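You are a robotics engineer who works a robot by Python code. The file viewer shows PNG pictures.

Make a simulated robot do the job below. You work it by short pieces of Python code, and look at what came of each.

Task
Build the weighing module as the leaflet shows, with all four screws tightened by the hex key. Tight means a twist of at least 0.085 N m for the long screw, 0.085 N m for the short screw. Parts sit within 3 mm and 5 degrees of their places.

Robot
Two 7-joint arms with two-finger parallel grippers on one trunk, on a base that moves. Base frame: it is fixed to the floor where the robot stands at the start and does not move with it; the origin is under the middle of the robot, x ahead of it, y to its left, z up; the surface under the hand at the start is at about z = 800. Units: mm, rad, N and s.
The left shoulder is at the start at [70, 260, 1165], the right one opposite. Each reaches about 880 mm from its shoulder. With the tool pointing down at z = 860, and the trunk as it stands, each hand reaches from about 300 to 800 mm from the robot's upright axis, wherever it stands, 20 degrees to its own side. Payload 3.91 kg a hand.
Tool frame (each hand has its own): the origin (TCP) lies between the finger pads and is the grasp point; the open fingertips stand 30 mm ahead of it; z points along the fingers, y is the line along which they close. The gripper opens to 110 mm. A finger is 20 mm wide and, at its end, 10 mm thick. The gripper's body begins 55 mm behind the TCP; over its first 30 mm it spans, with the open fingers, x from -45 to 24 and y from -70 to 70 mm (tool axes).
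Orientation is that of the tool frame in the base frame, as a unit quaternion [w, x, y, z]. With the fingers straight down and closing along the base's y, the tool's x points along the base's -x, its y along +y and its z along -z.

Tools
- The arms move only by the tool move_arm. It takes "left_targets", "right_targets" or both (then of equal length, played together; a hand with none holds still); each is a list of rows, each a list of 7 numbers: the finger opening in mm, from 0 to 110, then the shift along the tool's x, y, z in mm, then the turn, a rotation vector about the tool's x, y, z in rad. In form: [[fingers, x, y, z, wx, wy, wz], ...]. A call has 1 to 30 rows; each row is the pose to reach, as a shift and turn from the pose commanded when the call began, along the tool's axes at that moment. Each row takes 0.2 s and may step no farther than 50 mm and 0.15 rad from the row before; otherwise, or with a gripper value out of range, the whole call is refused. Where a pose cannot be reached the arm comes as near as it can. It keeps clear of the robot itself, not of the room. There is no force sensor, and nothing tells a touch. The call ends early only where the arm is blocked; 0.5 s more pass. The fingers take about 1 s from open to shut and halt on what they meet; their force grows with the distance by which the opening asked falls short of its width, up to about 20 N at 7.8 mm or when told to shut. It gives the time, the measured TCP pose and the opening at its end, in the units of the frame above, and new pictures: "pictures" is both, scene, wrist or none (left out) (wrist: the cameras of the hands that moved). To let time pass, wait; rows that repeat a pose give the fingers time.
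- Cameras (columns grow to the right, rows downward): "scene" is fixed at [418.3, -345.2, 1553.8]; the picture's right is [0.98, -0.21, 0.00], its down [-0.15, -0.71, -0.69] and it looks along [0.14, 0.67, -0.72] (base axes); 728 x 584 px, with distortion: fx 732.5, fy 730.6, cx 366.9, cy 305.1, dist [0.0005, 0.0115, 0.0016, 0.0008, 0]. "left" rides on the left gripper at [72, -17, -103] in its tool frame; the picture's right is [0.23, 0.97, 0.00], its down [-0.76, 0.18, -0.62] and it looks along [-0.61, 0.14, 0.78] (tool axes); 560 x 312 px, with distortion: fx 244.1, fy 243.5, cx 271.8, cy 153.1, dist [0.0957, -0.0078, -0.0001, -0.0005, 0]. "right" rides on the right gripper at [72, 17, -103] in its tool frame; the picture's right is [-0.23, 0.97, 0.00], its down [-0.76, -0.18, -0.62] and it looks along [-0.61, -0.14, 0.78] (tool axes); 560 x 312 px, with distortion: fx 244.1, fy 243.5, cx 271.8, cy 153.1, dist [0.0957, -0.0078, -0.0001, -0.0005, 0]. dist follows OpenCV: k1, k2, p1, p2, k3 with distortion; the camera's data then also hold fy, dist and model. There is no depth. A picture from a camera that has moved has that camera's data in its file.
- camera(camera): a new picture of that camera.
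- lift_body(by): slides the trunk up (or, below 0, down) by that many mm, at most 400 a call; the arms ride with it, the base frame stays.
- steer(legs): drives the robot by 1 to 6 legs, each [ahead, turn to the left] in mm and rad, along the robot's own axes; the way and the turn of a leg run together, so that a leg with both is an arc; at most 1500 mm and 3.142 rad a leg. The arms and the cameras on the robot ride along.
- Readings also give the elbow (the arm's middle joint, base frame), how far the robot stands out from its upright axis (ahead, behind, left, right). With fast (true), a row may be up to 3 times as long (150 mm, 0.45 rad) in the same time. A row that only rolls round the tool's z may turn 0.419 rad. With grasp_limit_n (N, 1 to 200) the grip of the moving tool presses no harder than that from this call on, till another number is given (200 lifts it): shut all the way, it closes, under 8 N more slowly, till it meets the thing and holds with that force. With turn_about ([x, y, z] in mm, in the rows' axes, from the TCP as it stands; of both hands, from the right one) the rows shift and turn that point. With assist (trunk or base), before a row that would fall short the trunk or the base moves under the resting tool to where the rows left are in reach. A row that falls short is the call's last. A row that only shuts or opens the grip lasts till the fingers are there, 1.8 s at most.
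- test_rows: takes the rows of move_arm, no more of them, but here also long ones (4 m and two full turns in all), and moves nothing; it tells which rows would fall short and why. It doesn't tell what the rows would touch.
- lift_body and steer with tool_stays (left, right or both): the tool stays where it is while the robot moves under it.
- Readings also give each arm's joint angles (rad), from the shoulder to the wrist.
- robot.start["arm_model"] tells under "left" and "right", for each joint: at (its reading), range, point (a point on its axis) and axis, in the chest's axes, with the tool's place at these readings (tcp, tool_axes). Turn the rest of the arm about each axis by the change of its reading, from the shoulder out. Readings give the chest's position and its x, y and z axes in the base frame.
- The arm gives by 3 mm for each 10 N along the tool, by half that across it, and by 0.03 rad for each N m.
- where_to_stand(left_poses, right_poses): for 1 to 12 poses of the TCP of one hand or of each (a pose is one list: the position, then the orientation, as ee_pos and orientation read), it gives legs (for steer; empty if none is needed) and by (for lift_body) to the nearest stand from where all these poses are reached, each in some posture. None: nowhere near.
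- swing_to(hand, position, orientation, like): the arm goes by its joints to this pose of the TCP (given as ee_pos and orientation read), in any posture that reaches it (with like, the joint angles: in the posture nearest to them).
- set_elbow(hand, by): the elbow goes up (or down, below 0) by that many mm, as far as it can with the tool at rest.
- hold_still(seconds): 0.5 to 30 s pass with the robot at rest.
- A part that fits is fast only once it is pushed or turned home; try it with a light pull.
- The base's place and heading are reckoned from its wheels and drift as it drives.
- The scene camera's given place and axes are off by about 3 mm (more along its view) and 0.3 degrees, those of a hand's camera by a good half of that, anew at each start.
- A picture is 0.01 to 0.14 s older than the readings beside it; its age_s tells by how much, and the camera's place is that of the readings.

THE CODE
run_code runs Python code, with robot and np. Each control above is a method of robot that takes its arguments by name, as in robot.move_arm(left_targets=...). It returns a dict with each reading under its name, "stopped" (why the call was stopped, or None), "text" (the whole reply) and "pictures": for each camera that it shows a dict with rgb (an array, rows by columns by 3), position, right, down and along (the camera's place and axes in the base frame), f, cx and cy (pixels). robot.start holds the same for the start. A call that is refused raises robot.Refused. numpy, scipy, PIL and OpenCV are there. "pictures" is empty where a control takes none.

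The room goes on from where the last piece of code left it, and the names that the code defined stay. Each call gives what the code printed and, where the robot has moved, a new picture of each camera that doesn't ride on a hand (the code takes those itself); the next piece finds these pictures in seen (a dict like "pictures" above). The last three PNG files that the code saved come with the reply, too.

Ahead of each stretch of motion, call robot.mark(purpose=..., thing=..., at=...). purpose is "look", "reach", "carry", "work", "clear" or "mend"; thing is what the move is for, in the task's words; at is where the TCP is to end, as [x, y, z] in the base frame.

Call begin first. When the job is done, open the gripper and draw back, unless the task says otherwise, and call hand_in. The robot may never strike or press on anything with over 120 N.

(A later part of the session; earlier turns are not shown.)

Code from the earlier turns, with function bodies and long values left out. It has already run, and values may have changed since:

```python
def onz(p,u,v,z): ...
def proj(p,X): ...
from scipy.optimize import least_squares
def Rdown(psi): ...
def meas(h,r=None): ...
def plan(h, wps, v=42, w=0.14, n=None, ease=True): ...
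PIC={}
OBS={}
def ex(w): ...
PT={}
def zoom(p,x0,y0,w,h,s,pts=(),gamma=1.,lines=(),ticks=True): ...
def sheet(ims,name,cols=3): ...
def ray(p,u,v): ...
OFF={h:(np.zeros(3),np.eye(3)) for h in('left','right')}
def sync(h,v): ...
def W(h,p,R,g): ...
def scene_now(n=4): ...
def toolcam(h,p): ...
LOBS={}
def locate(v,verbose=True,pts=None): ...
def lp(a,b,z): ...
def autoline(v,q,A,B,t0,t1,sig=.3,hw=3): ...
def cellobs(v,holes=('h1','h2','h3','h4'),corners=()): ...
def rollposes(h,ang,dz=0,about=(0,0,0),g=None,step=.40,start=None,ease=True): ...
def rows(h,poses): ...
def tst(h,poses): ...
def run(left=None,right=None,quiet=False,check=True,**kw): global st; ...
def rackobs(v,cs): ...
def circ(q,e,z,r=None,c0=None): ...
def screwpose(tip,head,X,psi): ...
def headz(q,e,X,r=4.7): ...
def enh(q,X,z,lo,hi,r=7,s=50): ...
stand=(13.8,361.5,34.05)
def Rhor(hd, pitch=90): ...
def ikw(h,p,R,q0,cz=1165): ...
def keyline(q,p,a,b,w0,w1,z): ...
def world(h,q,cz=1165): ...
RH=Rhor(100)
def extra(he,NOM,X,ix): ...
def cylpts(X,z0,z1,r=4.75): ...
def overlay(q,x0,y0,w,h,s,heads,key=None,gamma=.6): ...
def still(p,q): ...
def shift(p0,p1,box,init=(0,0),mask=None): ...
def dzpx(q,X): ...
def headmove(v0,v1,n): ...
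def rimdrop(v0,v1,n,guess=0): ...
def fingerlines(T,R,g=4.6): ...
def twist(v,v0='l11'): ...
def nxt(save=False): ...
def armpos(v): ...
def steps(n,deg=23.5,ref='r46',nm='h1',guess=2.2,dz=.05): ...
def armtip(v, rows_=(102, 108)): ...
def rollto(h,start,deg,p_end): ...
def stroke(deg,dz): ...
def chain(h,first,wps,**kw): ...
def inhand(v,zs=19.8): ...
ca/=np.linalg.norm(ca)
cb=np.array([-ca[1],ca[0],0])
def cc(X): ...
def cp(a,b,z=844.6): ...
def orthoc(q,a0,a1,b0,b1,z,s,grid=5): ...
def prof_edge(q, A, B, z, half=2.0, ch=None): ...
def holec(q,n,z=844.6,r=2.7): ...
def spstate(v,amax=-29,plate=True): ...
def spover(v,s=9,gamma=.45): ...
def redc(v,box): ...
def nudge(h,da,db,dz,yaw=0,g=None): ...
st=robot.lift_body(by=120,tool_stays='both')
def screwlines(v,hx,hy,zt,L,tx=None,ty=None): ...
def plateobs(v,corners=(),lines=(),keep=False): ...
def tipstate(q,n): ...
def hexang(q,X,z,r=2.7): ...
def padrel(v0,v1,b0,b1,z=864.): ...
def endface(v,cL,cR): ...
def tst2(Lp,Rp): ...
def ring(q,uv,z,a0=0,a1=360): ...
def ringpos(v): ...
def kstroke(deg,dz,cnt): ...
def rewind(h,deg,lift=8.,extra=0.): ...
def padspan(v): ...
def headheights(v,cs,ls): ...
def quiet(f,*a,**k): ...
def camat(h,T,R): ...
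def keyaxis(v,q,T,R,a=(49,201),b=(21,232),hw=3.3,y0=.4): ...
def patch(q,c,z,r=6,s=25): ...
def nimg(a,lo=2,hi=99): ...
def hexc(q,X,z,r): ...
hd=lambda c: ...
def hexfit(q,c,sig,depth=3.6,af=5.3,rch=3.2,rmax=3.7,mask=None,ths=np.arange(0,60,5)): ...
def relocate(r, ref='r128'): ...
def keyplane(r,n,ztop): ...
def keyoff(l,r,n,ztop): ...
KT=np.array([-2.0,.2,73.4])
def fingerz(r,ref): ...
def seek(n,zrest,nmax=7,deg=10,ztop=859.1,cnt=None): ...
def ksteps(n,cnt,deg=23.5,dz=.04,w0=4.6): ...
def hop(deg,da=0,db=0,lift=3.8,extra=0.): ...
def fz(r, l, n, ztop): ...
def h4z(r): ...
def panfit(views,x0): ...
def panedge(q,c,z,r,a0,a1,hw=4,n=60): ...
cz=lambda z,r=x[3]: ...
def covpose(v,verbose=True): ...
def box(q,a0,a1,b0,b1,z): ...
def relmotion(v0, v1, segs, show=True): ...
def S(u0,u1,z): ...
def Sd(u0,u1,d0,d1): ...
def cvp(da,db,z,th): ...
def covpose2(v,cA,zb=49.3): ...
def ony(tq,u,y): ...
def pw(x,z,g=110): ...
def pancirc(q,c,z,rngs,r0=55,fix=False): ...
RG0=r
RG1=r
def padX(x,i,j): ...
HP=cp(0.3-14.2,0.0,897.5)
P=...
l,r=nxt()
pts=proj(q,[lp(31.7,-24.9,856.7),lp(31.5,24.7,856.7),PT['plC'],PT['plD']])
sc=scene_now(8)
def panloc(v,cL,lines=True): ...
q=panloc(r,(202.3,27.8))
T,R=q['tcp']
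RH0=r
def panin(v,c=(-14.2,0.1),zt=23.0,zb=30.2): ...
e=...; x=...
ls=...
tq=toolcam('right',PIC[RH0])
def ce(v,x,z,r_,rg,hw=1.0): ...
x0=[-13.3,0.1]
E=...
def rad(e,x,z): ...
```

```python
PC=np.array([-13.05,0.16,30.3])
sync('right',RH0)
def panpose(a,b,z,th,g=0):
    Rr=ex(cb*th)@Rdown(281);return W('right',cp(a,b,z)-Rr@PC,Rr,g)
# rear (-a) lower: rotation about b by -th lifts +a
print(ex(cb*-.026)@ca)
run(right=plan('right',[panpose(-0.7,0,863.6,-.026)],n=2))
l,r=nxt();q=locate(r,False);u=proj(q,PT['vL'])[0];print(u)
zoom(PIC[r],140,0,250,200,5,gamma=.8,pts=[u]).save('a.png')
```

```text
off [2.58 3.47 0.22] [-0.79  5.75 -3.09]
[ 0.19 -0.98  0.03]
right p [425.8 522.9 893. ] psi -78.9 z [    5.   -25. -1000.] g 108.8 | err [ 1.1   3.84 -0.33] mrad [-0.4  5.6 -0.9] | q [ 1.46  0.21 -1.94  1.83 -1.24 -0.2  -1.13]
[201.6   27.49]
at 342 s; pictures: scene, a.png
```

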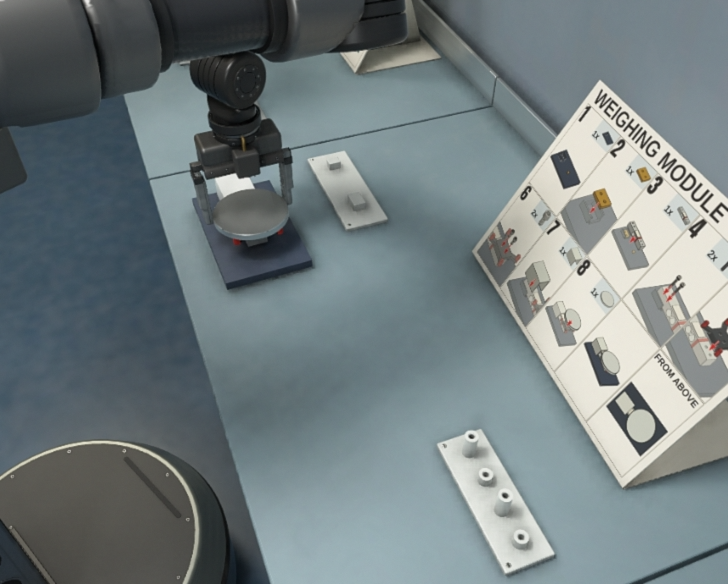

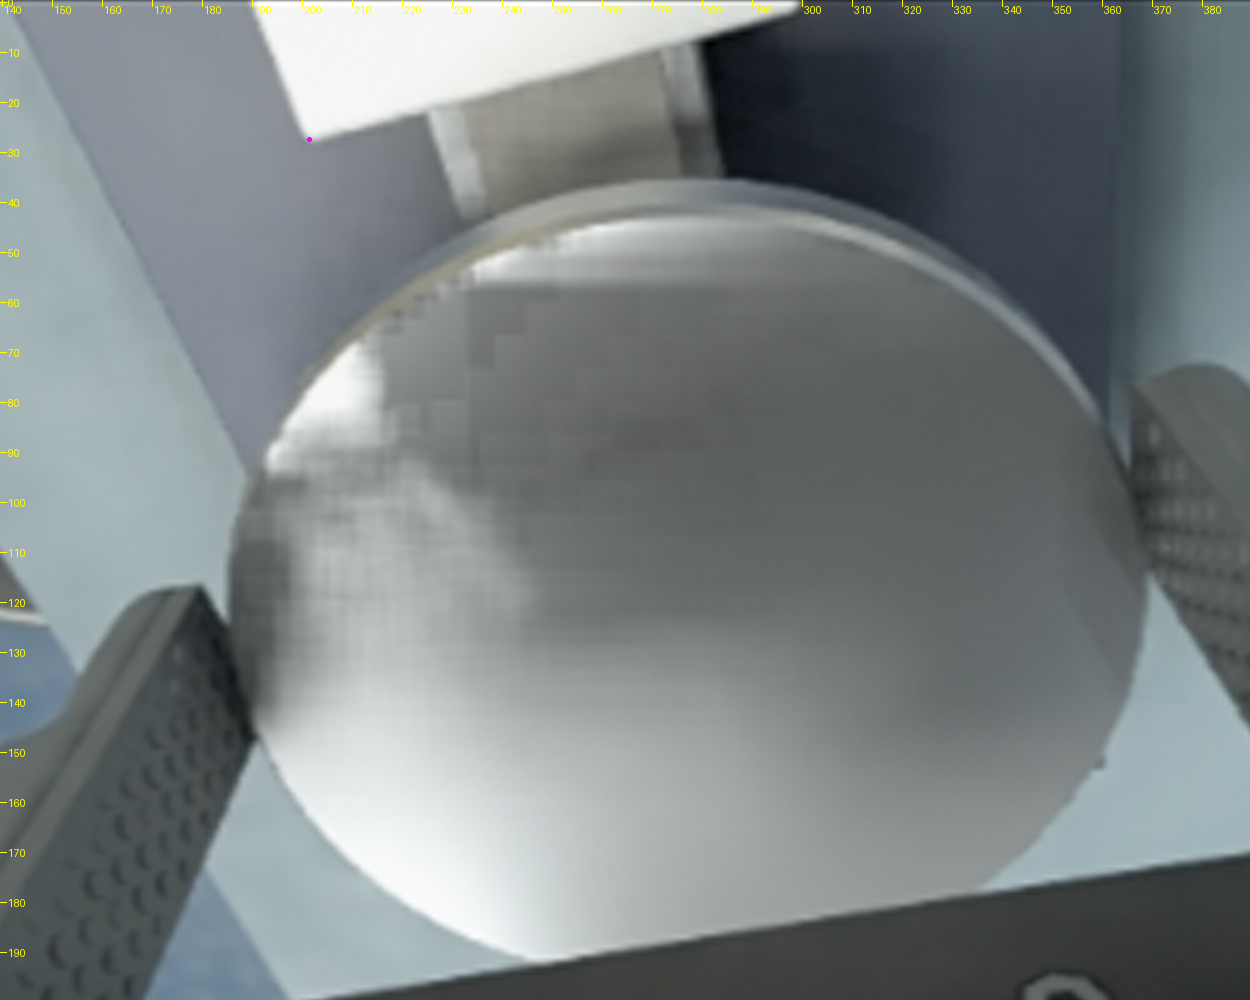

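```python
def panrep(v,cL):
    q=panloc(v,cL);T,R=q['tcp'];print('pan bottom centre',cc(T+R@PC),'axis',np.array([ca,cb])@R[:,2]*1e3);return q
q=panrep(r,(201.2,28.0));RH1=r
```

```text
r166 TCP [426.59 523.05 893.28] psi -79.05 zax [   4.7   -25.31 -999.67] vs reading [0.79 0.15 0.28] res {'vL': (-0.31, -0.26), 'L0': (-0.02, -0.03), 'L1': (-0.13, -0.01), 'L2': (-0.01, -0.19), 'L3': (-0.08, -0.4), 'L4': (0.02, -0.09), 'L5': (1.07, 0.06)}
pan bottom centre [ -1.35  -0.61 863.33] axis [25.74 -0.28]
at 342 s; pictures: none, as the robot has not moved
```

```python
sync('right',RH1)
run(right=[panpose(-1.2,0,862,-.026),panpose(-1.0,0,860.7,-.026),panpose(0.4,0,860.4,-.026),panpose(0.5,0,859.4,-.015),panpose(0.4,0,858.2,-.003)])
l,r=nxt();q=locate(r,False);u=proj(q,PT['vL'])[0];print(u)
zoom(PIC[r],140,0,250,200,5,gamma=.8,pts=[u]).save('a.png')
sc=scene_now(8);zoom(sc,195,170,110,90,9,gamma=.8).save('b.png')
```

```text
off [ 1.88  3.99 -0.05] [-0.59  6.06 -4.04]
right p [427.  520.3 888.6] psi -79.0 z [    1.     4. -1000.] g 108.8 | err [1.26 3.52 0.09] mrad [ 6.7  5.7 -3.4] | q [ 1.44  0.24 -1.94  1.85 -1.22 -0.23 -1.14]
[196.65  24.95]
at 344 s; pictures: scene, a.png, b.png
```

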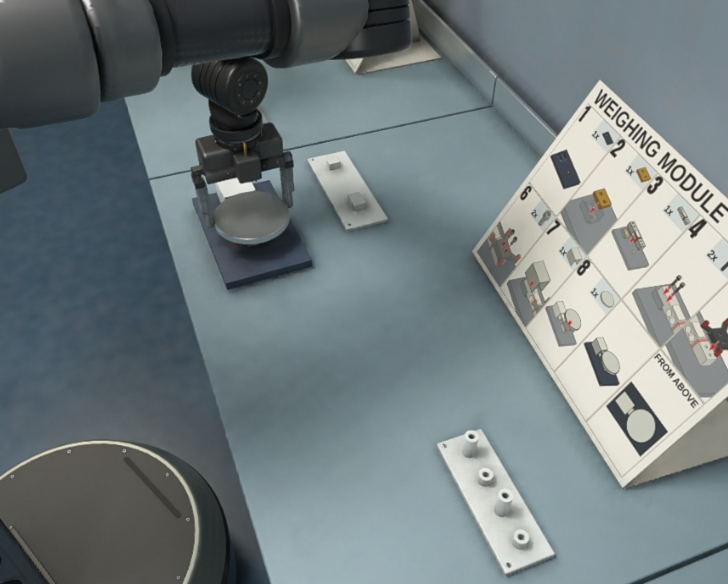

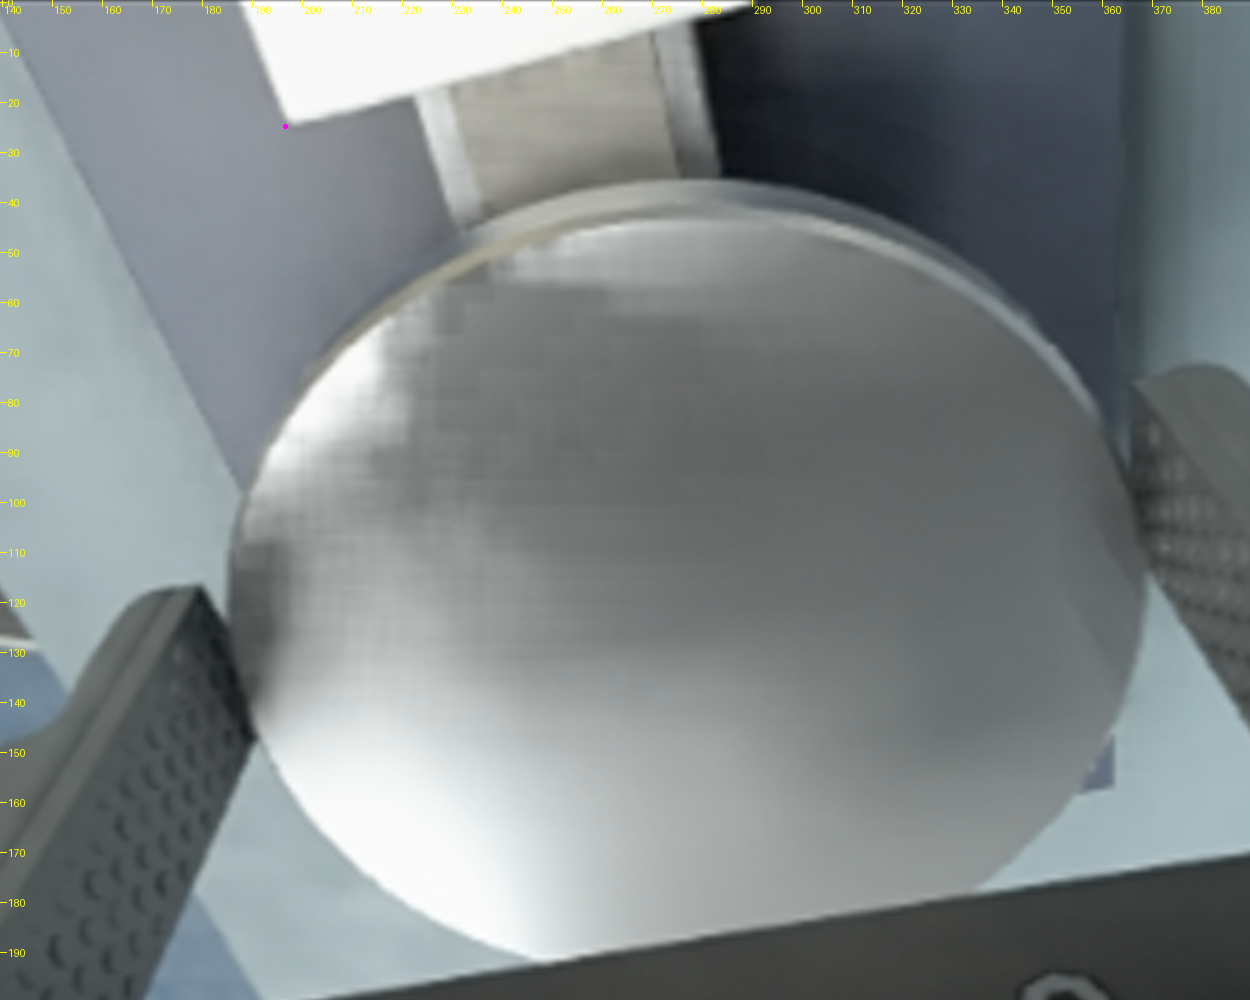

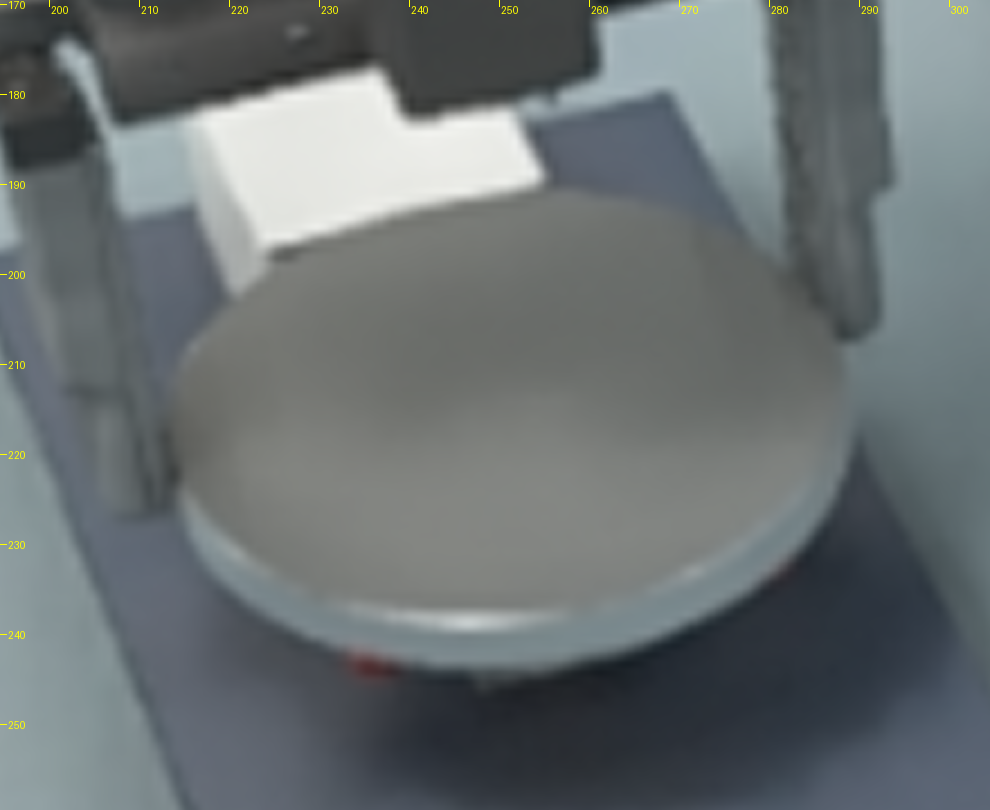

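```python
OBS[r]={}
q=panrep(r,(197.3,24.7));RH2=r
run(right=[panpose(0.3,0.1,856,-.003),panpose(0.3,0.1,853.3,-.003)])
l,r=nxt();q=locate(r,False);u=proj(q,PT['vL'])[0];print(u)
zoom(PIC[r],140,0,250,200,5,gamma=.8,pts=[u]).save('a.png')
sc=scene_now(8);zoom(sc,195,170,110,90,9,gamma=.8).save('b.png')
```

```text
r167 TCP [427.38 520.11 888.85] psi -79.01 zax [   1.2     3.21 -999.99] vs reading [ 0.38 -0.19  0.25] res {'vL': (-0.05, -0.03), 'L0': (0.02, -0.02), 'L1': (0.03, 0.1), 'L2': (-0.09, -0.25), 'L3': (-0.03, 0.24), 'L4': (-0.38, 0.01), 'L5': (0.52, 0.54)}
pan bottom centre [  0.82  -0.32 858.51] axis [-2.92  1.8 ]
right p [427.1 520.1 886.7] psi -79.0 z [    3.     0. -1000.] g 108.8 | err [1.28 3.2  3.09] mrad [ 2.6  3.8 -4.7] | q [ 1.44  0.23 -1.94  1.84 -1.22 -0.23 -1.15]
[196.66  24.55]
at 344 s; pictures: scene, a.png, b.png
```

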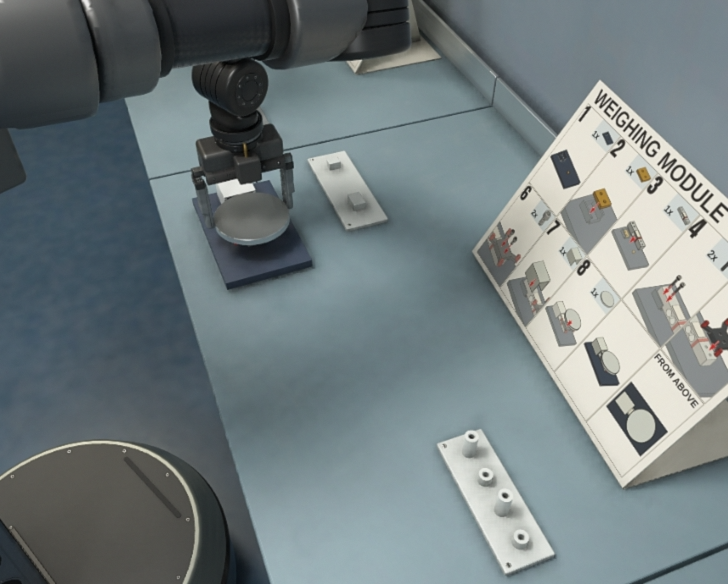

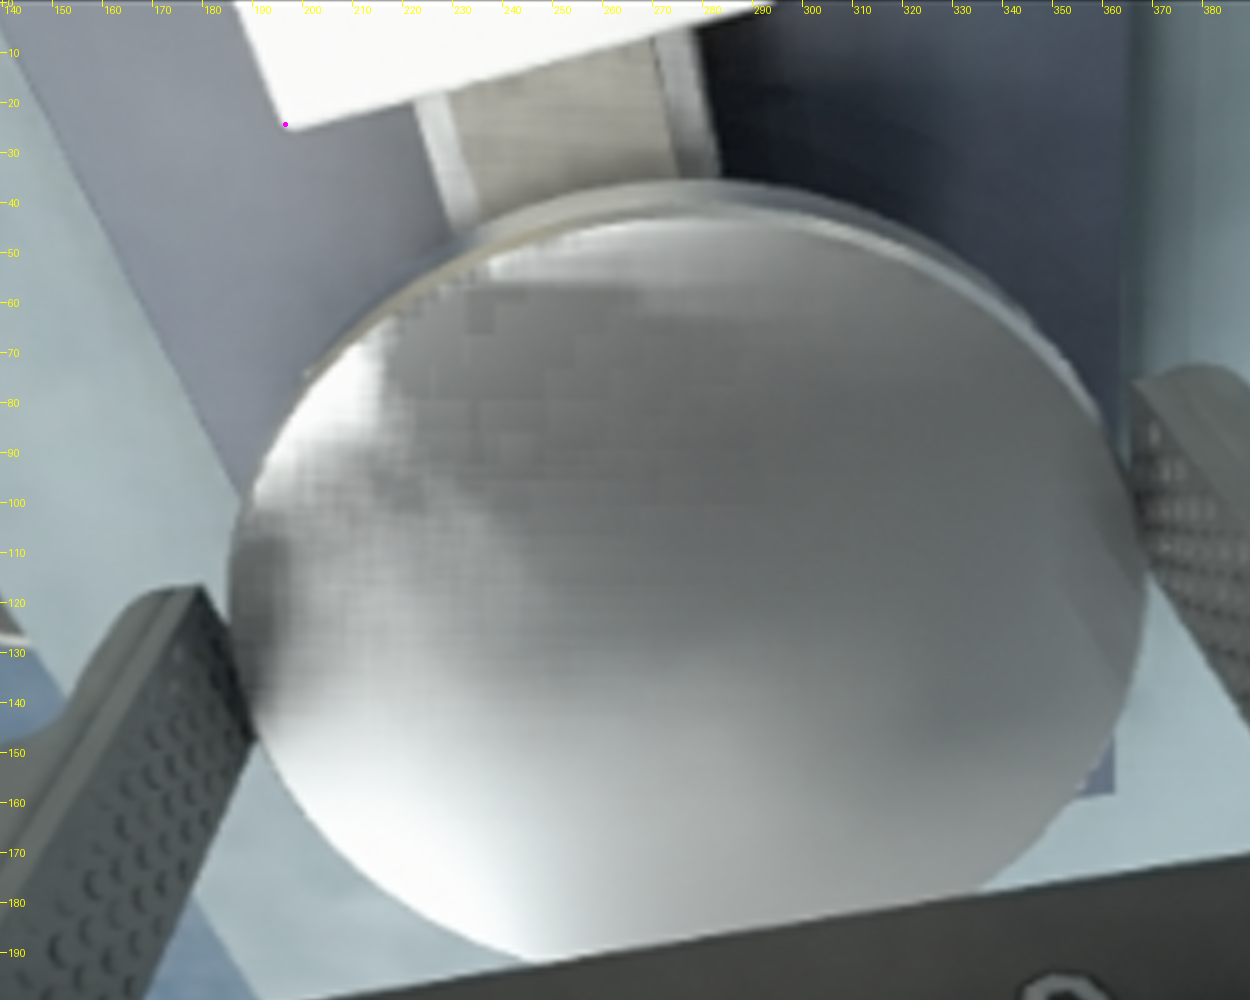

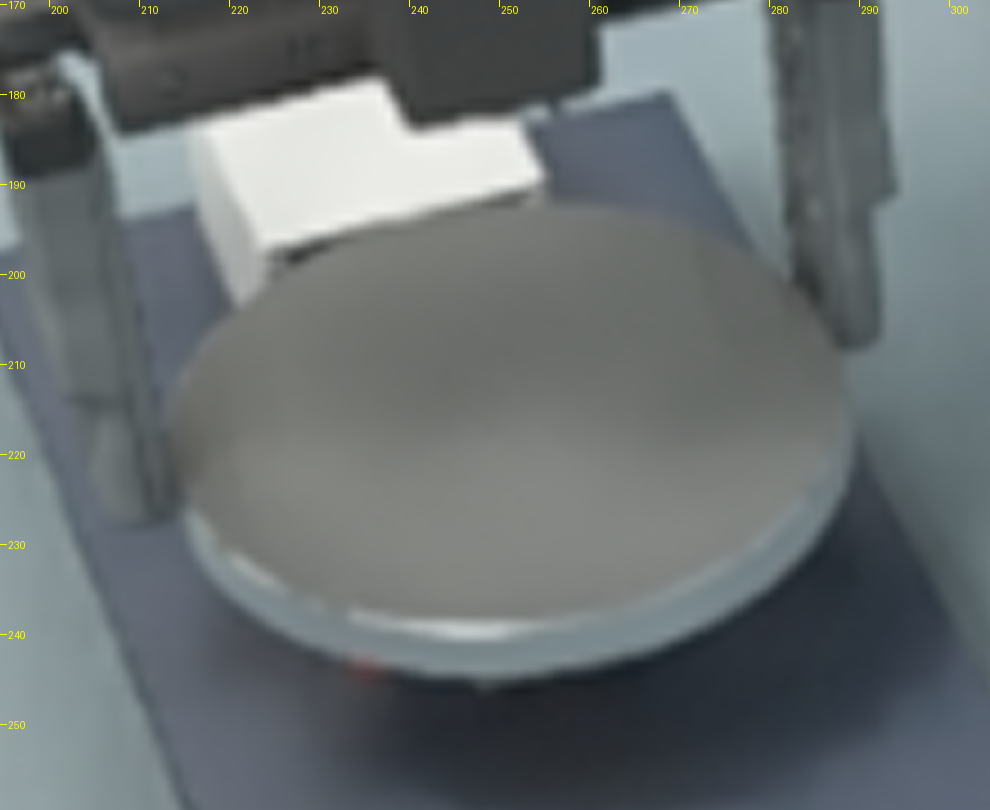

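```python
q=panrep(r,(196.8,26.0));RH3=r
robot.mark(purpose='clear',thing='pan',at=[float(x) for x in cp(-35,0,935)])
first=[panpose(0.6,-0.1,855.8,-.003,0),panpose(0.6,-0.1,856.2,-.003,110),panpose(0.6,-0.1,856.2,-.003,110),panpose(-4,-0.1,856.3,-.003,110),panpose(-13,-0.1,857,-.003,110),panpose(-20,0,866,-.003,110),panpose(-22,0,888,-.003,110),panpose(-22,0,905,-.003,110)]
run(right=first)
l,r=nxt();RDONE=r
zoom(PIC[r],120,0,320,210,5,gamma=.8).save('a.png')
sc=scene_now(8);zoom(sc,185,160,135,135,7,gamma=.8).save('b.png')
```

```text
r168 TCP [427.38 520.45 887.34] psi -78.98 zax [    1.4    -0.4 -1000. ] vs reading [0.28 0.35 0.64] res {'vL': (-0.18, -0.05), 'L0': (-0.01, 0.01), 'L1': (-0.05, 0.07), 'L2': (-0.1, -0.3), 'L3': (0.05, 0.18), 'L4': (-0.39, 0.01), 'L5': (0.5, 0.5)}
pan bottom centre [  0.6   -0.27 857.05] axis [0.66 1.3 ]
right p [424.5 541.2 934.6] psi -79.0 z [    6.     1. -1000.] g 110.0 | err [ 3.09  2.44 -0.71] mrad [ 2.9  1.  -4.7] | q [ 1.58  0.18 -1.95  1.88 -1.21 -0.11 -1.06]
at 346 s; pictures: scene, a.png, b.png
```

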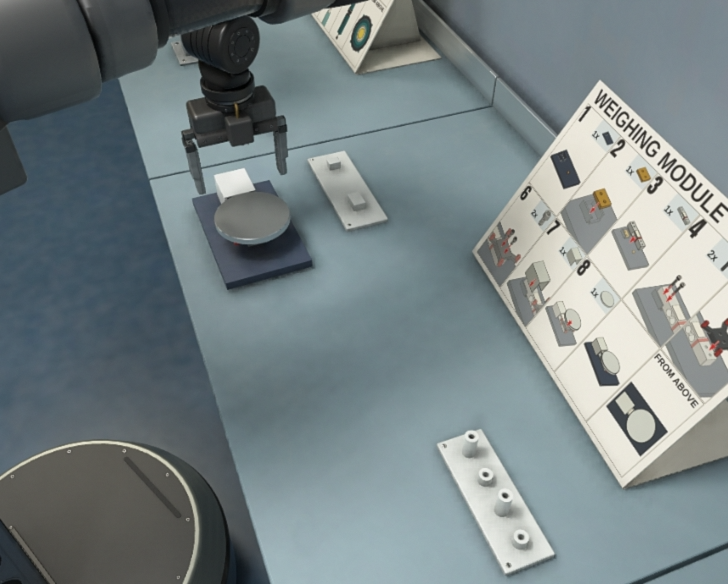

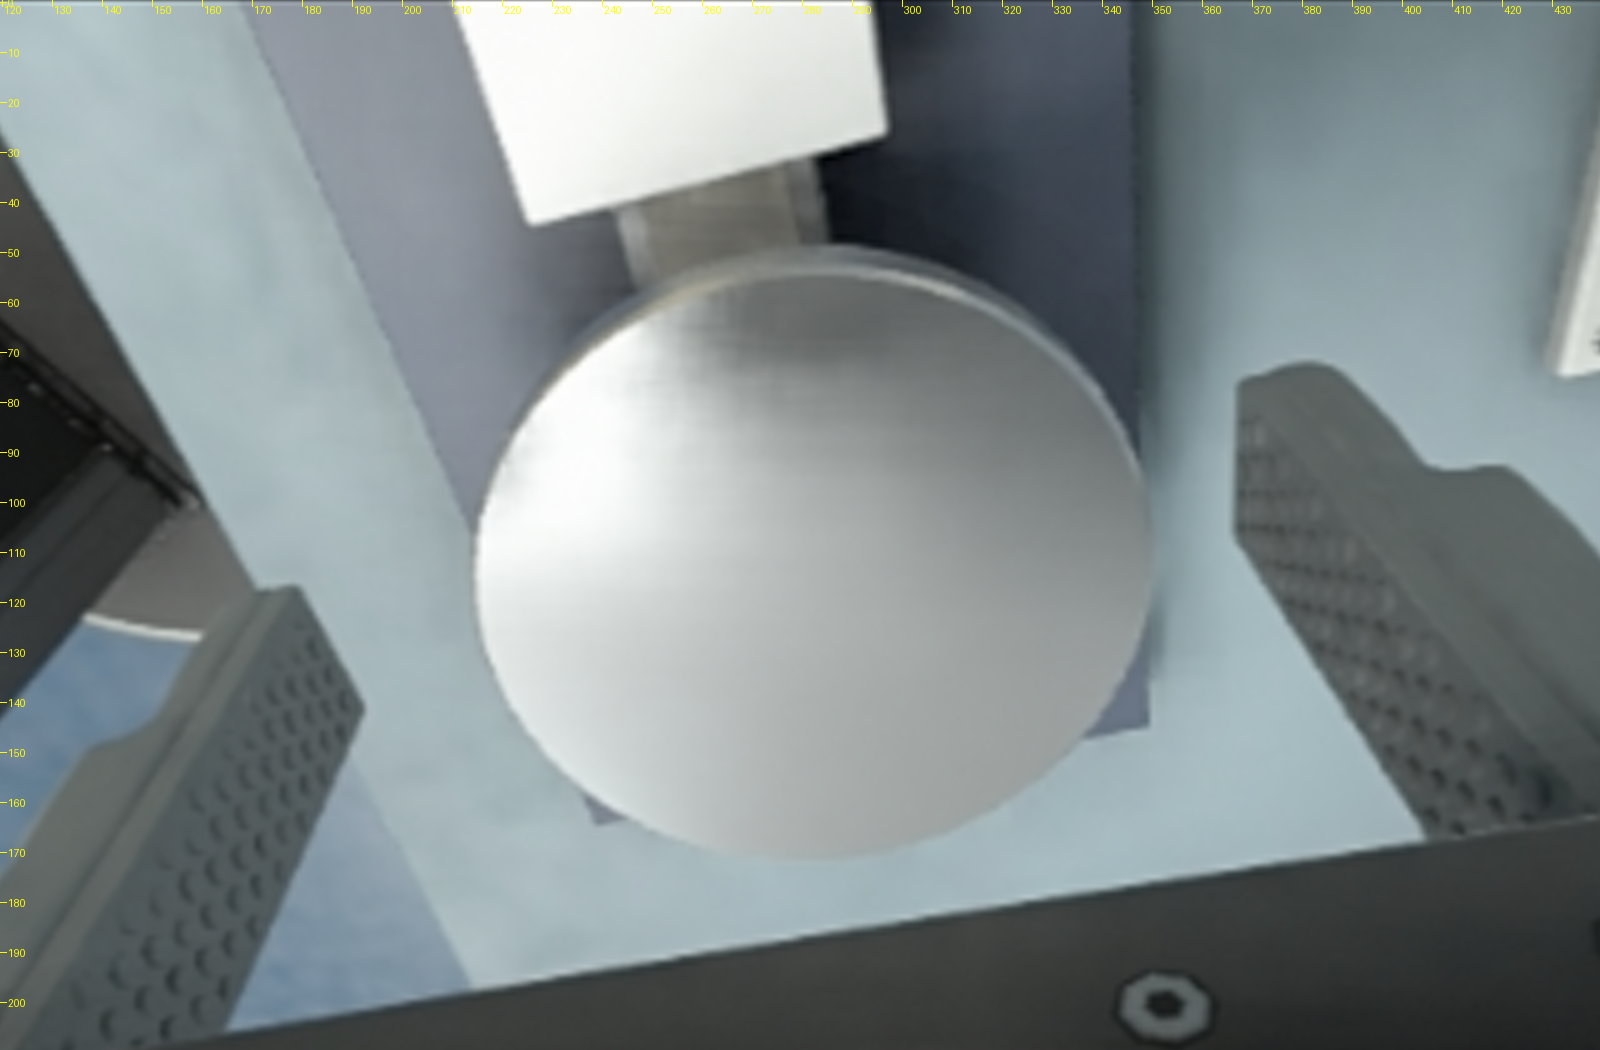

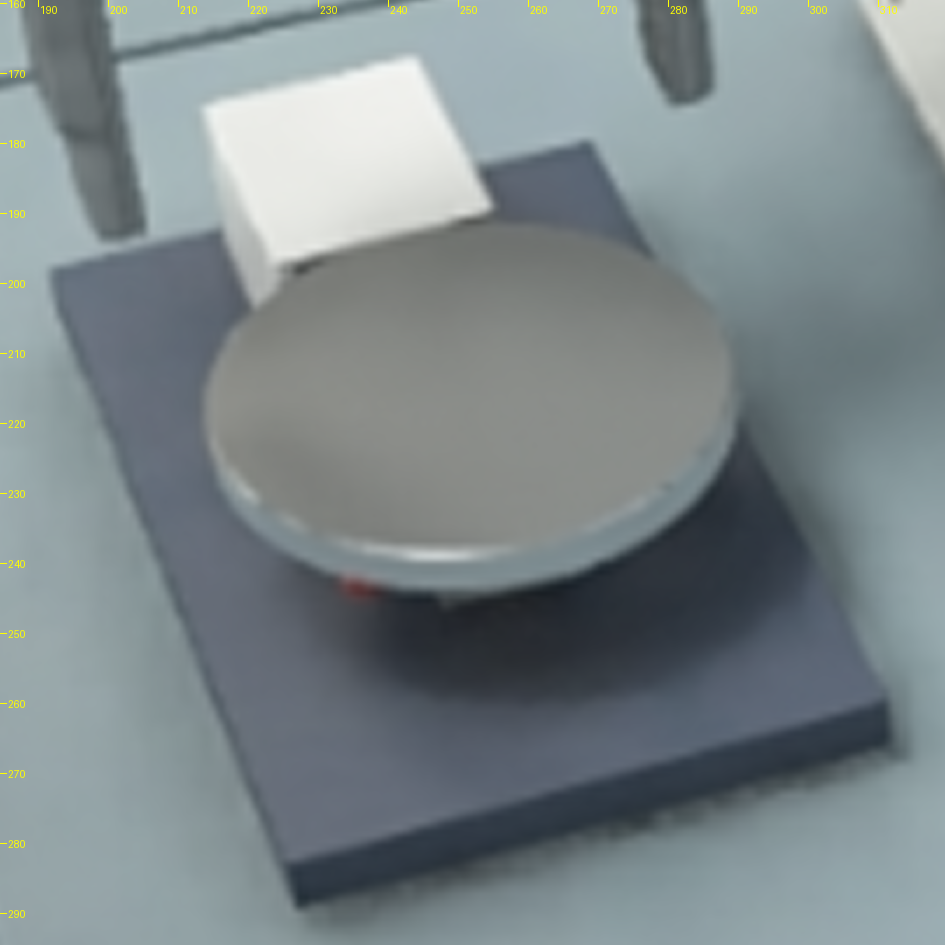

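```python
v=RDONE
OBS[v]={'vL':(np.array([225.2,44.7]),.25),'vR':(np.array([297.3,26.1]),.25),'plC':(np.array([349.5,144.6]),.4),'plD':(np.array([238.7,164.7]),.4)};LOBS[v]=[];q=locate(v)
c=cp(0.4,0)[:2]
def pe(q,z,r_,rg,hw): return np.concatenate([panedge(q,c,z,r_,a0,a1,hw=hw,n=int((a1-a0)/3)) for a0,a1 in rg])
e1=pe(q,865,54.5,[(170,380)],1.5);e2=pe(q,865.6,53.9,[(60,135)],1.0)
e3=pe(sc,865.5,54.2,[(10,60),(130,190)],1.2)
def f(x):
    n=np.r_[x[3:5],1]
    def rr(q,e,dz):
        out=[]
        for u in e:
            d=ray(q,*u);t=(np.r_[x[:2],x[2]+dz]-q['position'])@n/(d@n);out.append(np.linalg.norm(q['position']+t*d-np.r_[x[:2],x[2]+dz]))
        return np.array(out)
    return np.r_[np.minimum(rr(q,e1,-1.05)-55,rr(q,e1,0)-53.95),rr(q,e2,0)-53.95,(rr(sc,e3,0)-53.95)*.5]
o=least_squares(f,np.r_[c,865.6,0,0],loss='cauchy',f_scale=.2);print('pan top centre',cc(o.x[:3]),'tilt deg',np.degrees(o.x[3:5]),np.median(abs(o.fun)))
ks=[(k,p['tcp'][0].round(),round(p['tcp'][1][2,2],2),p['g']) for k,p in PIC.items() if 'tcp' in p and ((k[0]=='r' and (abs(p['tcp'][1][2,2])<.5 or np.linalg.norm(p['tcp'][0][:2]-[711,578])<40)) or (k[0]=='l' and np.linalg.norm(p['tcp'][0][:2]-[471.5,658.5])<12))]
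for k in ks: print(k)
print(st['left_joint angles'],st['right_joint angles'],stand)
```

```text
r169 TCP [423.42 541.35 934.98] psi -79.00 zax [   4.     -0.1  -999.99] vs reading [-1.08  0.15  0.38] res {'vL': (0.37, -0.13), 'vR': (-0.75, -0.14), 'plC': (0.16, 0.43), 'plD': (-0.26, 0.62)}
pan top centre [ -0.04   0.4  865.18] tilt deg [-0.84 -0.24] 0.12175329928537337
('r38', array([713., 576., 859.]), -1.0, 22.2)
('r39', array([710., 579., 832.]), -1.0, 4.7)
('r40', array([709., 578., 843.]), -1.0, 4.7)
('l2', array([ 465.,  666., 1110.]), -1.0, 110.1)
('r41', array([709., 579., 843.]), -1.0, 4.7)
('r42', array([477., 632., 941.]), -0.0, 4.7)
('l3', array([ 470.,  660., 1057.]), -1.0, 33.6)
('l4', array([472., 658., 994.]), -1.0, 18.0)
('r43', array([477., 632., 941.]), -0.0, 4.7)
('l5', array([472., 658., 993.]), -1.0, 4.6)
('r44', array([476., 632., 941.]), -0.0, 35.9)
('r45', array([463., 532., 903.]), -0.14, 69.8)
('r46', array([462., 533., 903.]), -0.14, 69.8)
('r47', array([463., 533., 903.]), -0.14, 69.8)
('r48', array([463., 533., 903.]), -0.14, 69.8)
('r49', array([463., 533., 903.]), -0.14, 69.8)
('r50', array([463., 533., 903.]), -0.14, 69.8)
('r51', array([463., 533., 902.]), -0.14, 69.8)
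('r52', array([463., 533., 902.]), -0.14, 69.8)
('r53', array([463., 532., 903.]), -0.14, 69.8)
('r54', array([463., 533., 903.]), -0.14, 69.8)
('r55', array([463., 533., 902.]), -0.14, 69.8)
('r56', array([463., 533., 902.]), -0.14, 69.8)
('r57', array([463., 533., 903.]), -0.14, 69.8)
('r58', array([463., 533., 902.]), -0.14, 69.8)
('r59', array([463., 533., 902.]), -0.14, 69.8)
('r60', array([463., 532., 903.]), -0.14, 69.8)
('r61', array([463., 533., 902.]), -0.14, 69.8)
('r62', array([463., 533., 902.]), -0.14, 69.8)
('r63', array([463., 533., 902.]), -0.14, 69.8)
('r64', array([463., 532., 902.]), -0.14, 69.8)
('r65', array([463., 533., 902.]), -0.14, 69.8)
('r66', array([463., 532., 902.]), -0.14, 69.8)
('r67', array([463., 532., 902.]), -0.14, 69.8)
('r68', array([463., 532., 902.]), -0.14, 69.8)
('r69', array([463., 532., 902.]), -0.14, 69.8)
('r70', array([462., 533., 903.]), -0.14, 69.8)
('r71', array([463., 532., 902.]), -0.14, 69.8)
('r72', array([463., 532., 903.]), -0.14, 69.8)
('r73', array([463., 532., 902.]), -0.14, 69.8)
('r74', array([463., 533., 902.]), -0.14, 69.8)
('r75', array([463., 533., 902.]), -0.14, 69.8)
('r76', array([463., 533., 902.]), -0.14, 69.8)
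('r77', array([463., 533., 902.]), -0.14, 69.8)
('r78', array([463., 533., 902.]), -0.14, 69.8)
('r79', array([463., 533., 902.]), -0.14, 69.8)
('r80', array([463., 532., 902.]), -0.14, 69.8)
('r81', array([463., 533., 902.]), -0.14, 69.8)
('r82', array([463., 532., 902.]), -0.14, 69.8)
('r83', array([463., 533., 902.]), -0.14, 69.8)
('r84', array([463., 533., 902.]), -0.14, 69.8)
('r85', array([463., 533., 902.]), -0.14, 69.8)
('r86', array([463., 533., 902.]), -0.14, 69.8)
[1.909, 0.321, -2.026, 1.646, -1.204, 0.29, 0.995] [1.576, 0.182, -1.948, 1.876, -1.21, -0.108, -1.061] (13.8, 361.5, 34.05)
at 346 s; pictures: none, as the robot has not moved
```

```python
sheet([zoom(PIC[k],170,30,220,170,3,gamma=.8) for k in('r38','r39','r42','r43','r44','l5')],'a.png',3)
OFF['right']=(np.array([1.5,1.5,-.7]),np.eye(3))
TH2=np.array([475,631,1060.]);zR=RH[:,2];RL=Rdown(10)
kp=TH2+27.5*zR
KG=np.array([-1.4,0.2,52.4]);TL2=kp-RL@KG;print(TL2)
pre=TH2-32*zR
Rp_=plan('right',[W('right',(445,545,985),Rhor(100.5,25),85),W('right',(474,570,1035),Rhor(100,62),50),W('right',pre,RH,26)])
Lp_=plan('left',[W('left',(425,760,1105),325,0),W('left',TL2,RL,0)],n=len(Rp_))
print(len(Rp_),tst2(Lp_,Rp_))
for (a,Ra,_),(b,Rb,_) in zip(Lp_,Rp_):
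    camR=b+Rb@[72,17,-103];camL=a+Ra@[72,-17,-103];tip=a+Ra@KT
    print(a.round(),b.round(),'camR',camR.round(),'tip-Rtips %.0f'%np.linalg.norm(tip-(b+Rb[:,2]*30)),'camR-L axis %.0f'%np.linalg.norm((camR-a)[:2]))
```

```text
[ 468.88  657.64 1112.4 ]
13 every row is in reach
[ 385.  807. 1075.] [425. 539. 945.] camR [ 429.  606. 1052.] tip-Rtips 280 camR-L axis 206
[ 393.  799. 1083.] [432. 540. 961.] camR [ 439.  592. 1076.] tip-Rtips 266 camR-L axis 212
[ 401.  791. 1091.] [438. 542. 975.] camR [ 448.  579. 1096.] tip-Rtips 251 camR-L axis 217
[ 409.  782. 1098.] [445. 544. 988.] camR [ 458.  565. 1112.] tip-Rtips 234 camR-L axis 222
[ 417.  771. 1102.] [ 452.  547. 1000.] camR [ 468.  552. 1125.] tip-Rtips 215 camR-L axis 225
[ 425.  760. 1106.] [ 458.  552. 1011.] camR [ 478.  541. 1135.] tip-Rtips 195 camR-L axis 225
[ 432.  748. 1107.] [ 465.  558. 1021.] camR [ 487.  531. 1142.] tip-Rtips 173 camR-L axis 224
[ 439.  734. 1109.] [ 470.  564. 1030.] camR [ 495.  521. 1147.] tip-Rtips 149 camR-L axis 220
[ 446.  719. 1111.] [ 473.  570. 1038.] camR [ 501.  513. 1148.] tip-Rtips 124 camR-L axis 213
[ 453.  703. 1112.] [ 476.  577. 1045.] camR [ 505.  506. 1146.] tip-Rtips 99 camR-L axis 203
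[ 459.  685. 1112.] [ 478.  585. 1052.] camR [ 510.  502. 1142.] tip-Rtips 72 camR-L axis 190
[ 466.  667. 1113.] [ 479.  594. 1058.] camR [ 513.  500. 1136.] tip-Rtips 47 camR-L axis 173
[ 468.  658. 1113.] [ 479.  598. 1061.] camR [ 514.  500. 1133.] tip-Rtips 38 camR-L axis 165
at 346 s; pictures: scene, a.png
```

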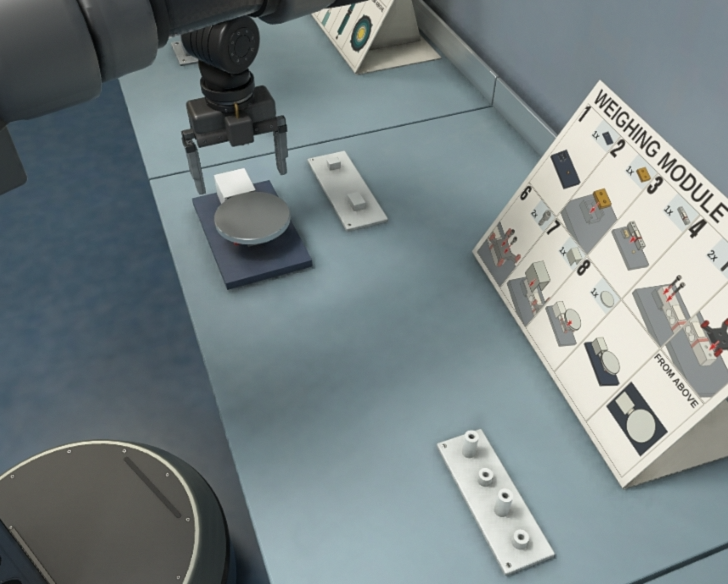

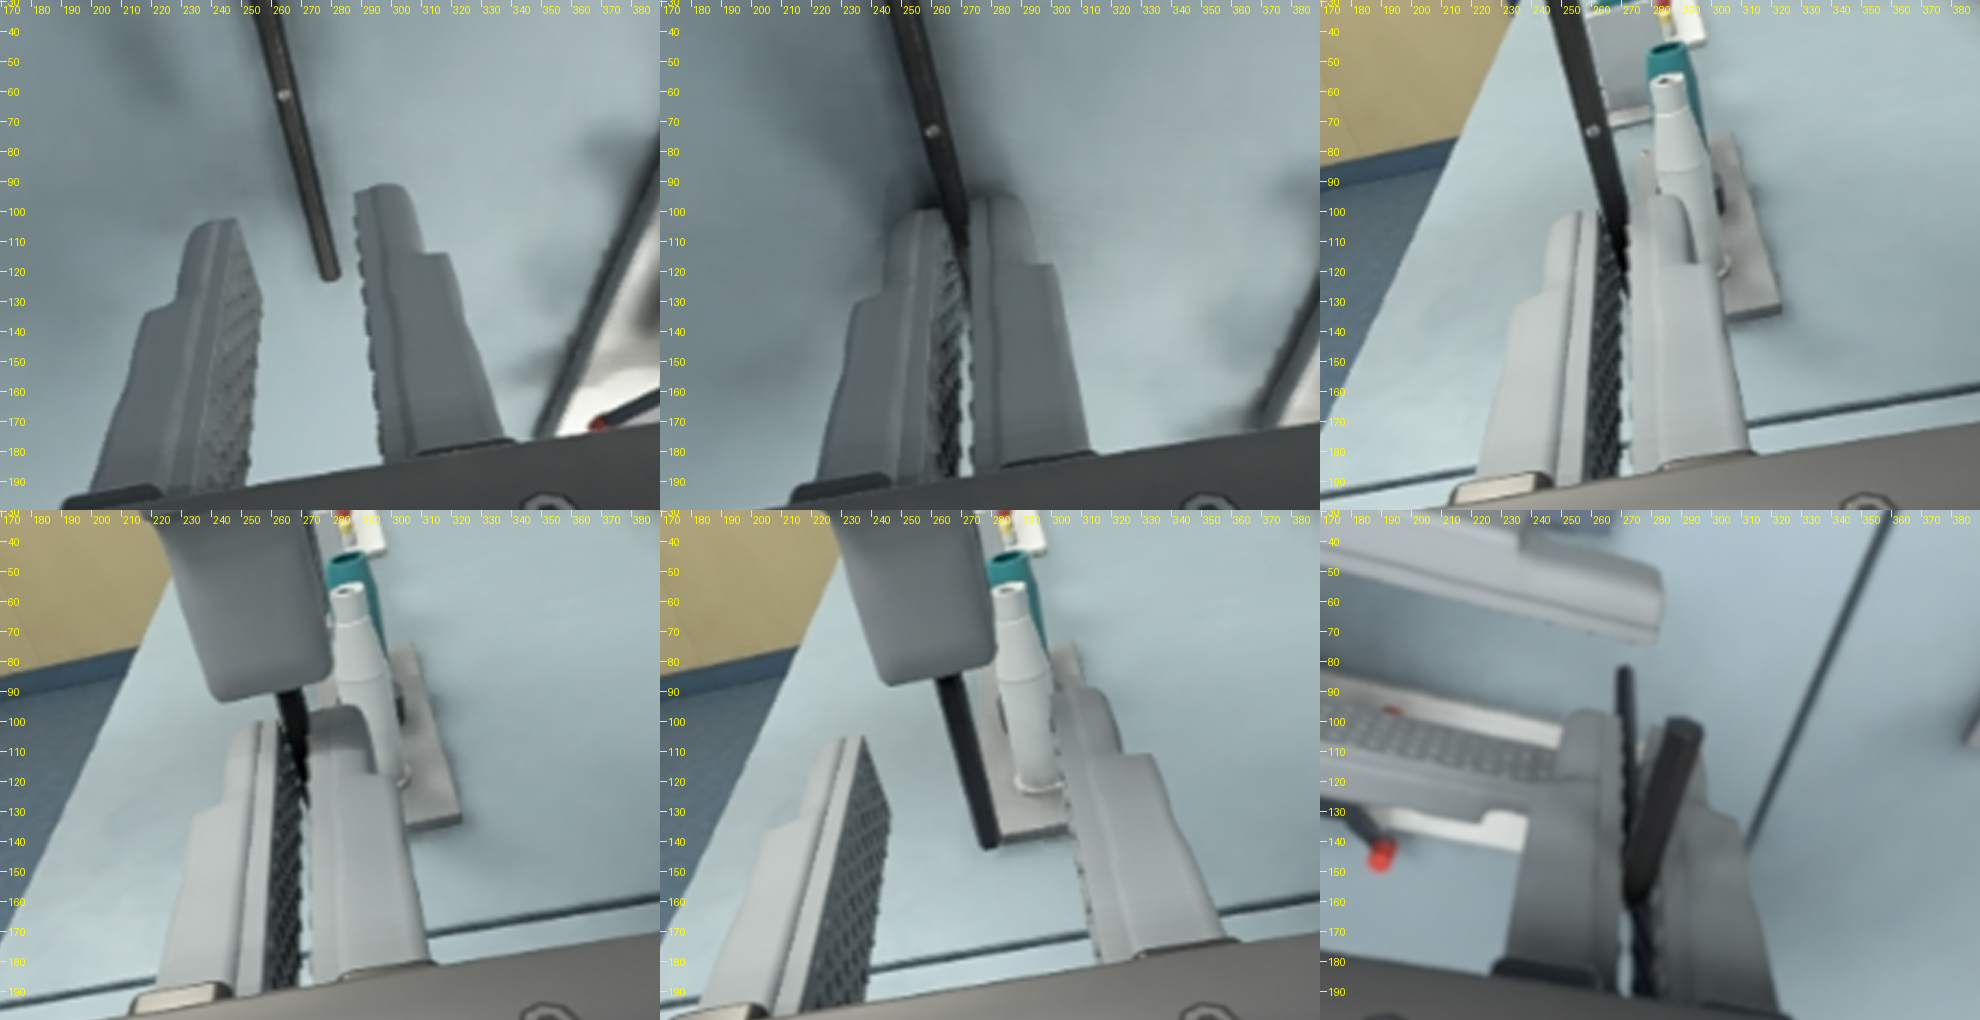

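```python
Rp_=plan('right',[W('right',(445,545,985),Rhor(100.5,25),85),W('right',(474,570,1035),Rhor(100,62),50),W('right',pre,RH,26),W('right',TH2,RH,20)])
Lp_=plan('left',[W('left',(425,760,1105),325,0),W('left',TL2,RL,0)],n=len(Rp_)-1);Lp_=Lp_+[Lp_[-1]]
print(len(Rp_),tst2(Lp_,Rp_))
for (a,Ra,_),(b,Rb,g) in list(zip(Lp_,Rp_))[-4:]: print(Rb.T@(a+Ra@KG-b),g)
robot.mark(purpose='reach',thing='hex key',at=[float(x) for x in TH2])
run(left=Lp_,right=Rp_)
l,r=nxt()
sheet([zoom(PIC[k],170,20,220,180,4,gamma=.8) for k in(r,l)],'a.png',2)
TLm,RLm=meas('left');TRm,RRm=meas('right');print('key grip point in right tool',RRm.T@(TLm+RLm@KG-TRm),'tip',RRm.T@(TLm+RLm@KT-TRm))
```

```text
14 every row is in reach
[ 28.08   1.61 102.35] 36.322721748575766
[ 7.21  1.76 77.76] 29.971214394183622
[-0.2   0.95 49.75] 23.2736783260272
[-0.2  1.3 29.1] 20.000000000094566
left p [ 467.   657.9 1114.2] psi 9.8 z [    1.    -6. -1000.] g 4.8 | err [-1.38 -0.04  1.3 ] mrad [-6.  -0.5 -4.3] | q [ 1.94 -0.09 -1.94  1.35 -1.25  0.45  2.59]
right p [ 477.   633.7 1060.1] psi -180.0 z [-171.  985.    0.] g 20.3 | err [ 3.5  4.2 -0.6] mrad [ 0.   0.  -2.3] | q [ 0.97  0.7  -1.55  1.89  0.22  0.03 -2.12]
key grip point in right tool [ 1.7  -4.33 25.44] tip [-19.3   -3.74  25.31]
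at 350 s; pictures: scene, a.png
```

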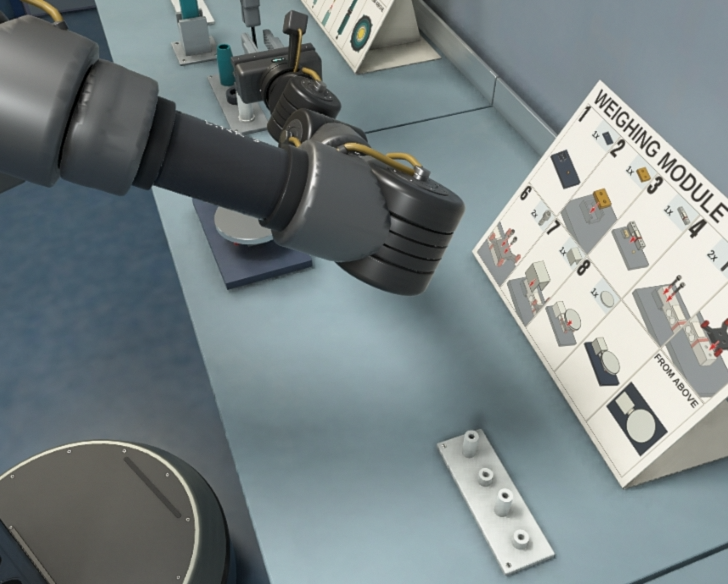

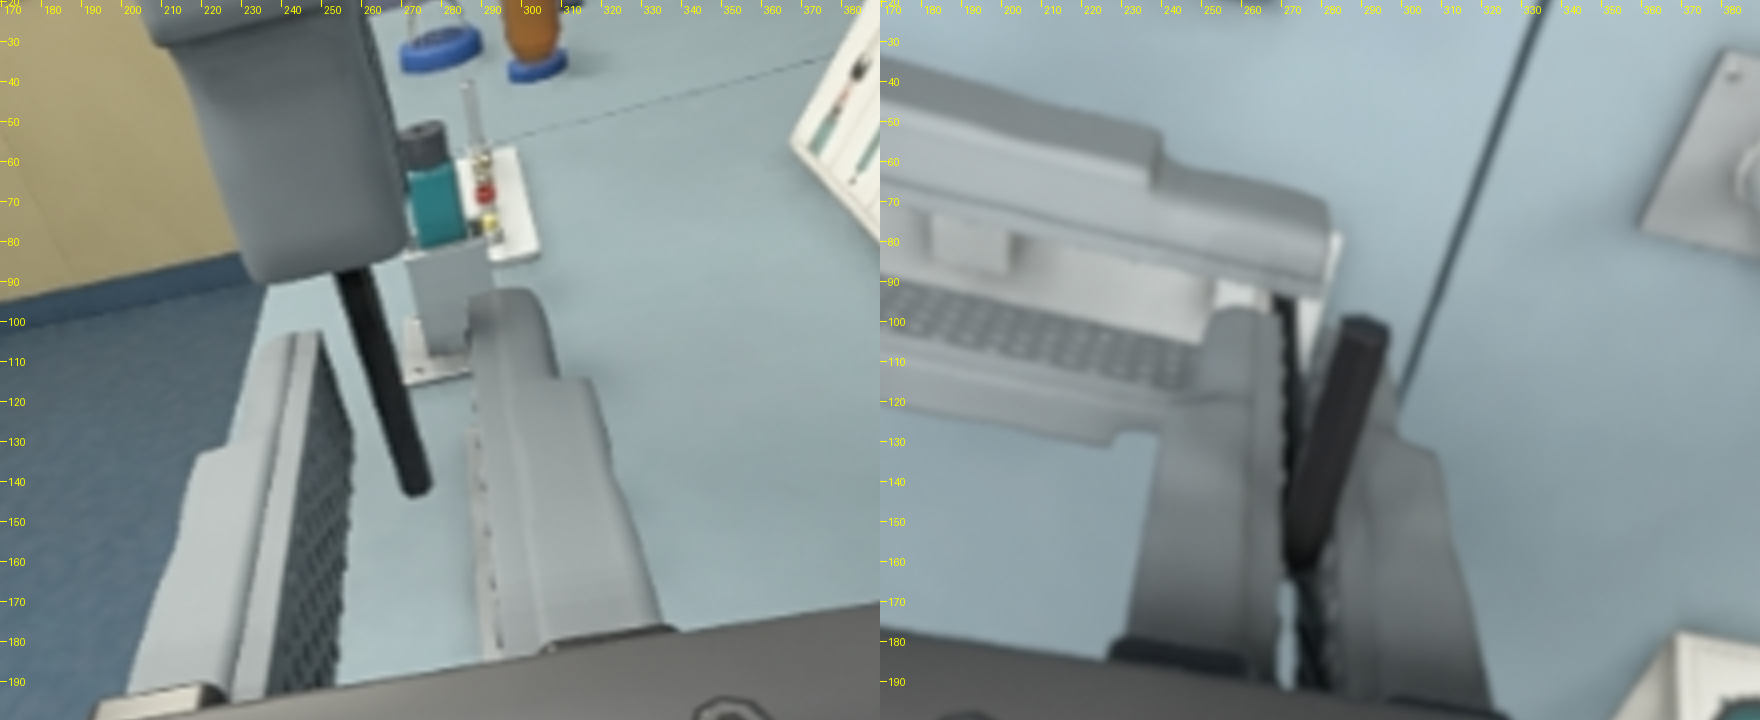

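```python
tl=toolcam('left',PIC[l]);tr=toolcam('right',PIC[r])
for z in(42,44,46): print(z,onz(tl,281.0,92.5,z),onz(tl,282.2,74,z),'| first hand-over',onz(toolcam('left',PIC['l5']),282.3,74.2,z))
for z in(25.5,27,29): print(z,'tip',onz(tr,273.8,141.5,z),'top',onz(tr,257.6,88,z),'| first',onz(tr,279.7,140.5,z),onz(tr,264.6,86,z))
zoom(PIC[l],240,50,70,70,12,gamma=.8).save('a.png')
```

```text
42 [ 9.56  4.2  42.  ] [21.01  1.93 42.  ] | first hand-over [20.91  2.02 42.  ]
44 [ 8.7   4.49 44.  ] [20.3   2.19 44.  ] | first hand-over [20.19  2.28 44.  ]
46 [ 7.83  4.79 46.  ] [19.59  2.45 46.  ] | first hand-over [19.48  2.55 46.  ]
25.5 tip [-18.6   -2.75  25.5 ] top [18.8 -3.4 25.5] | first [-18.68   1.12  25.5 ] [19.05  0.63 25.5 ]
27 tip [-19.66  -2.98  27.  ] top [18.18 -3.64 27.  ] | first [-19.75   0.94  27.  ] [18.43  0.44 27.  ]
29 tip [-21.07  -3.29  29.  ] top [17.35 -3.95 29.  ] | first [-21.16   0.7   29.  ] [17.6   0.18 29.  ]
at 350 s; pictures: a.png
```

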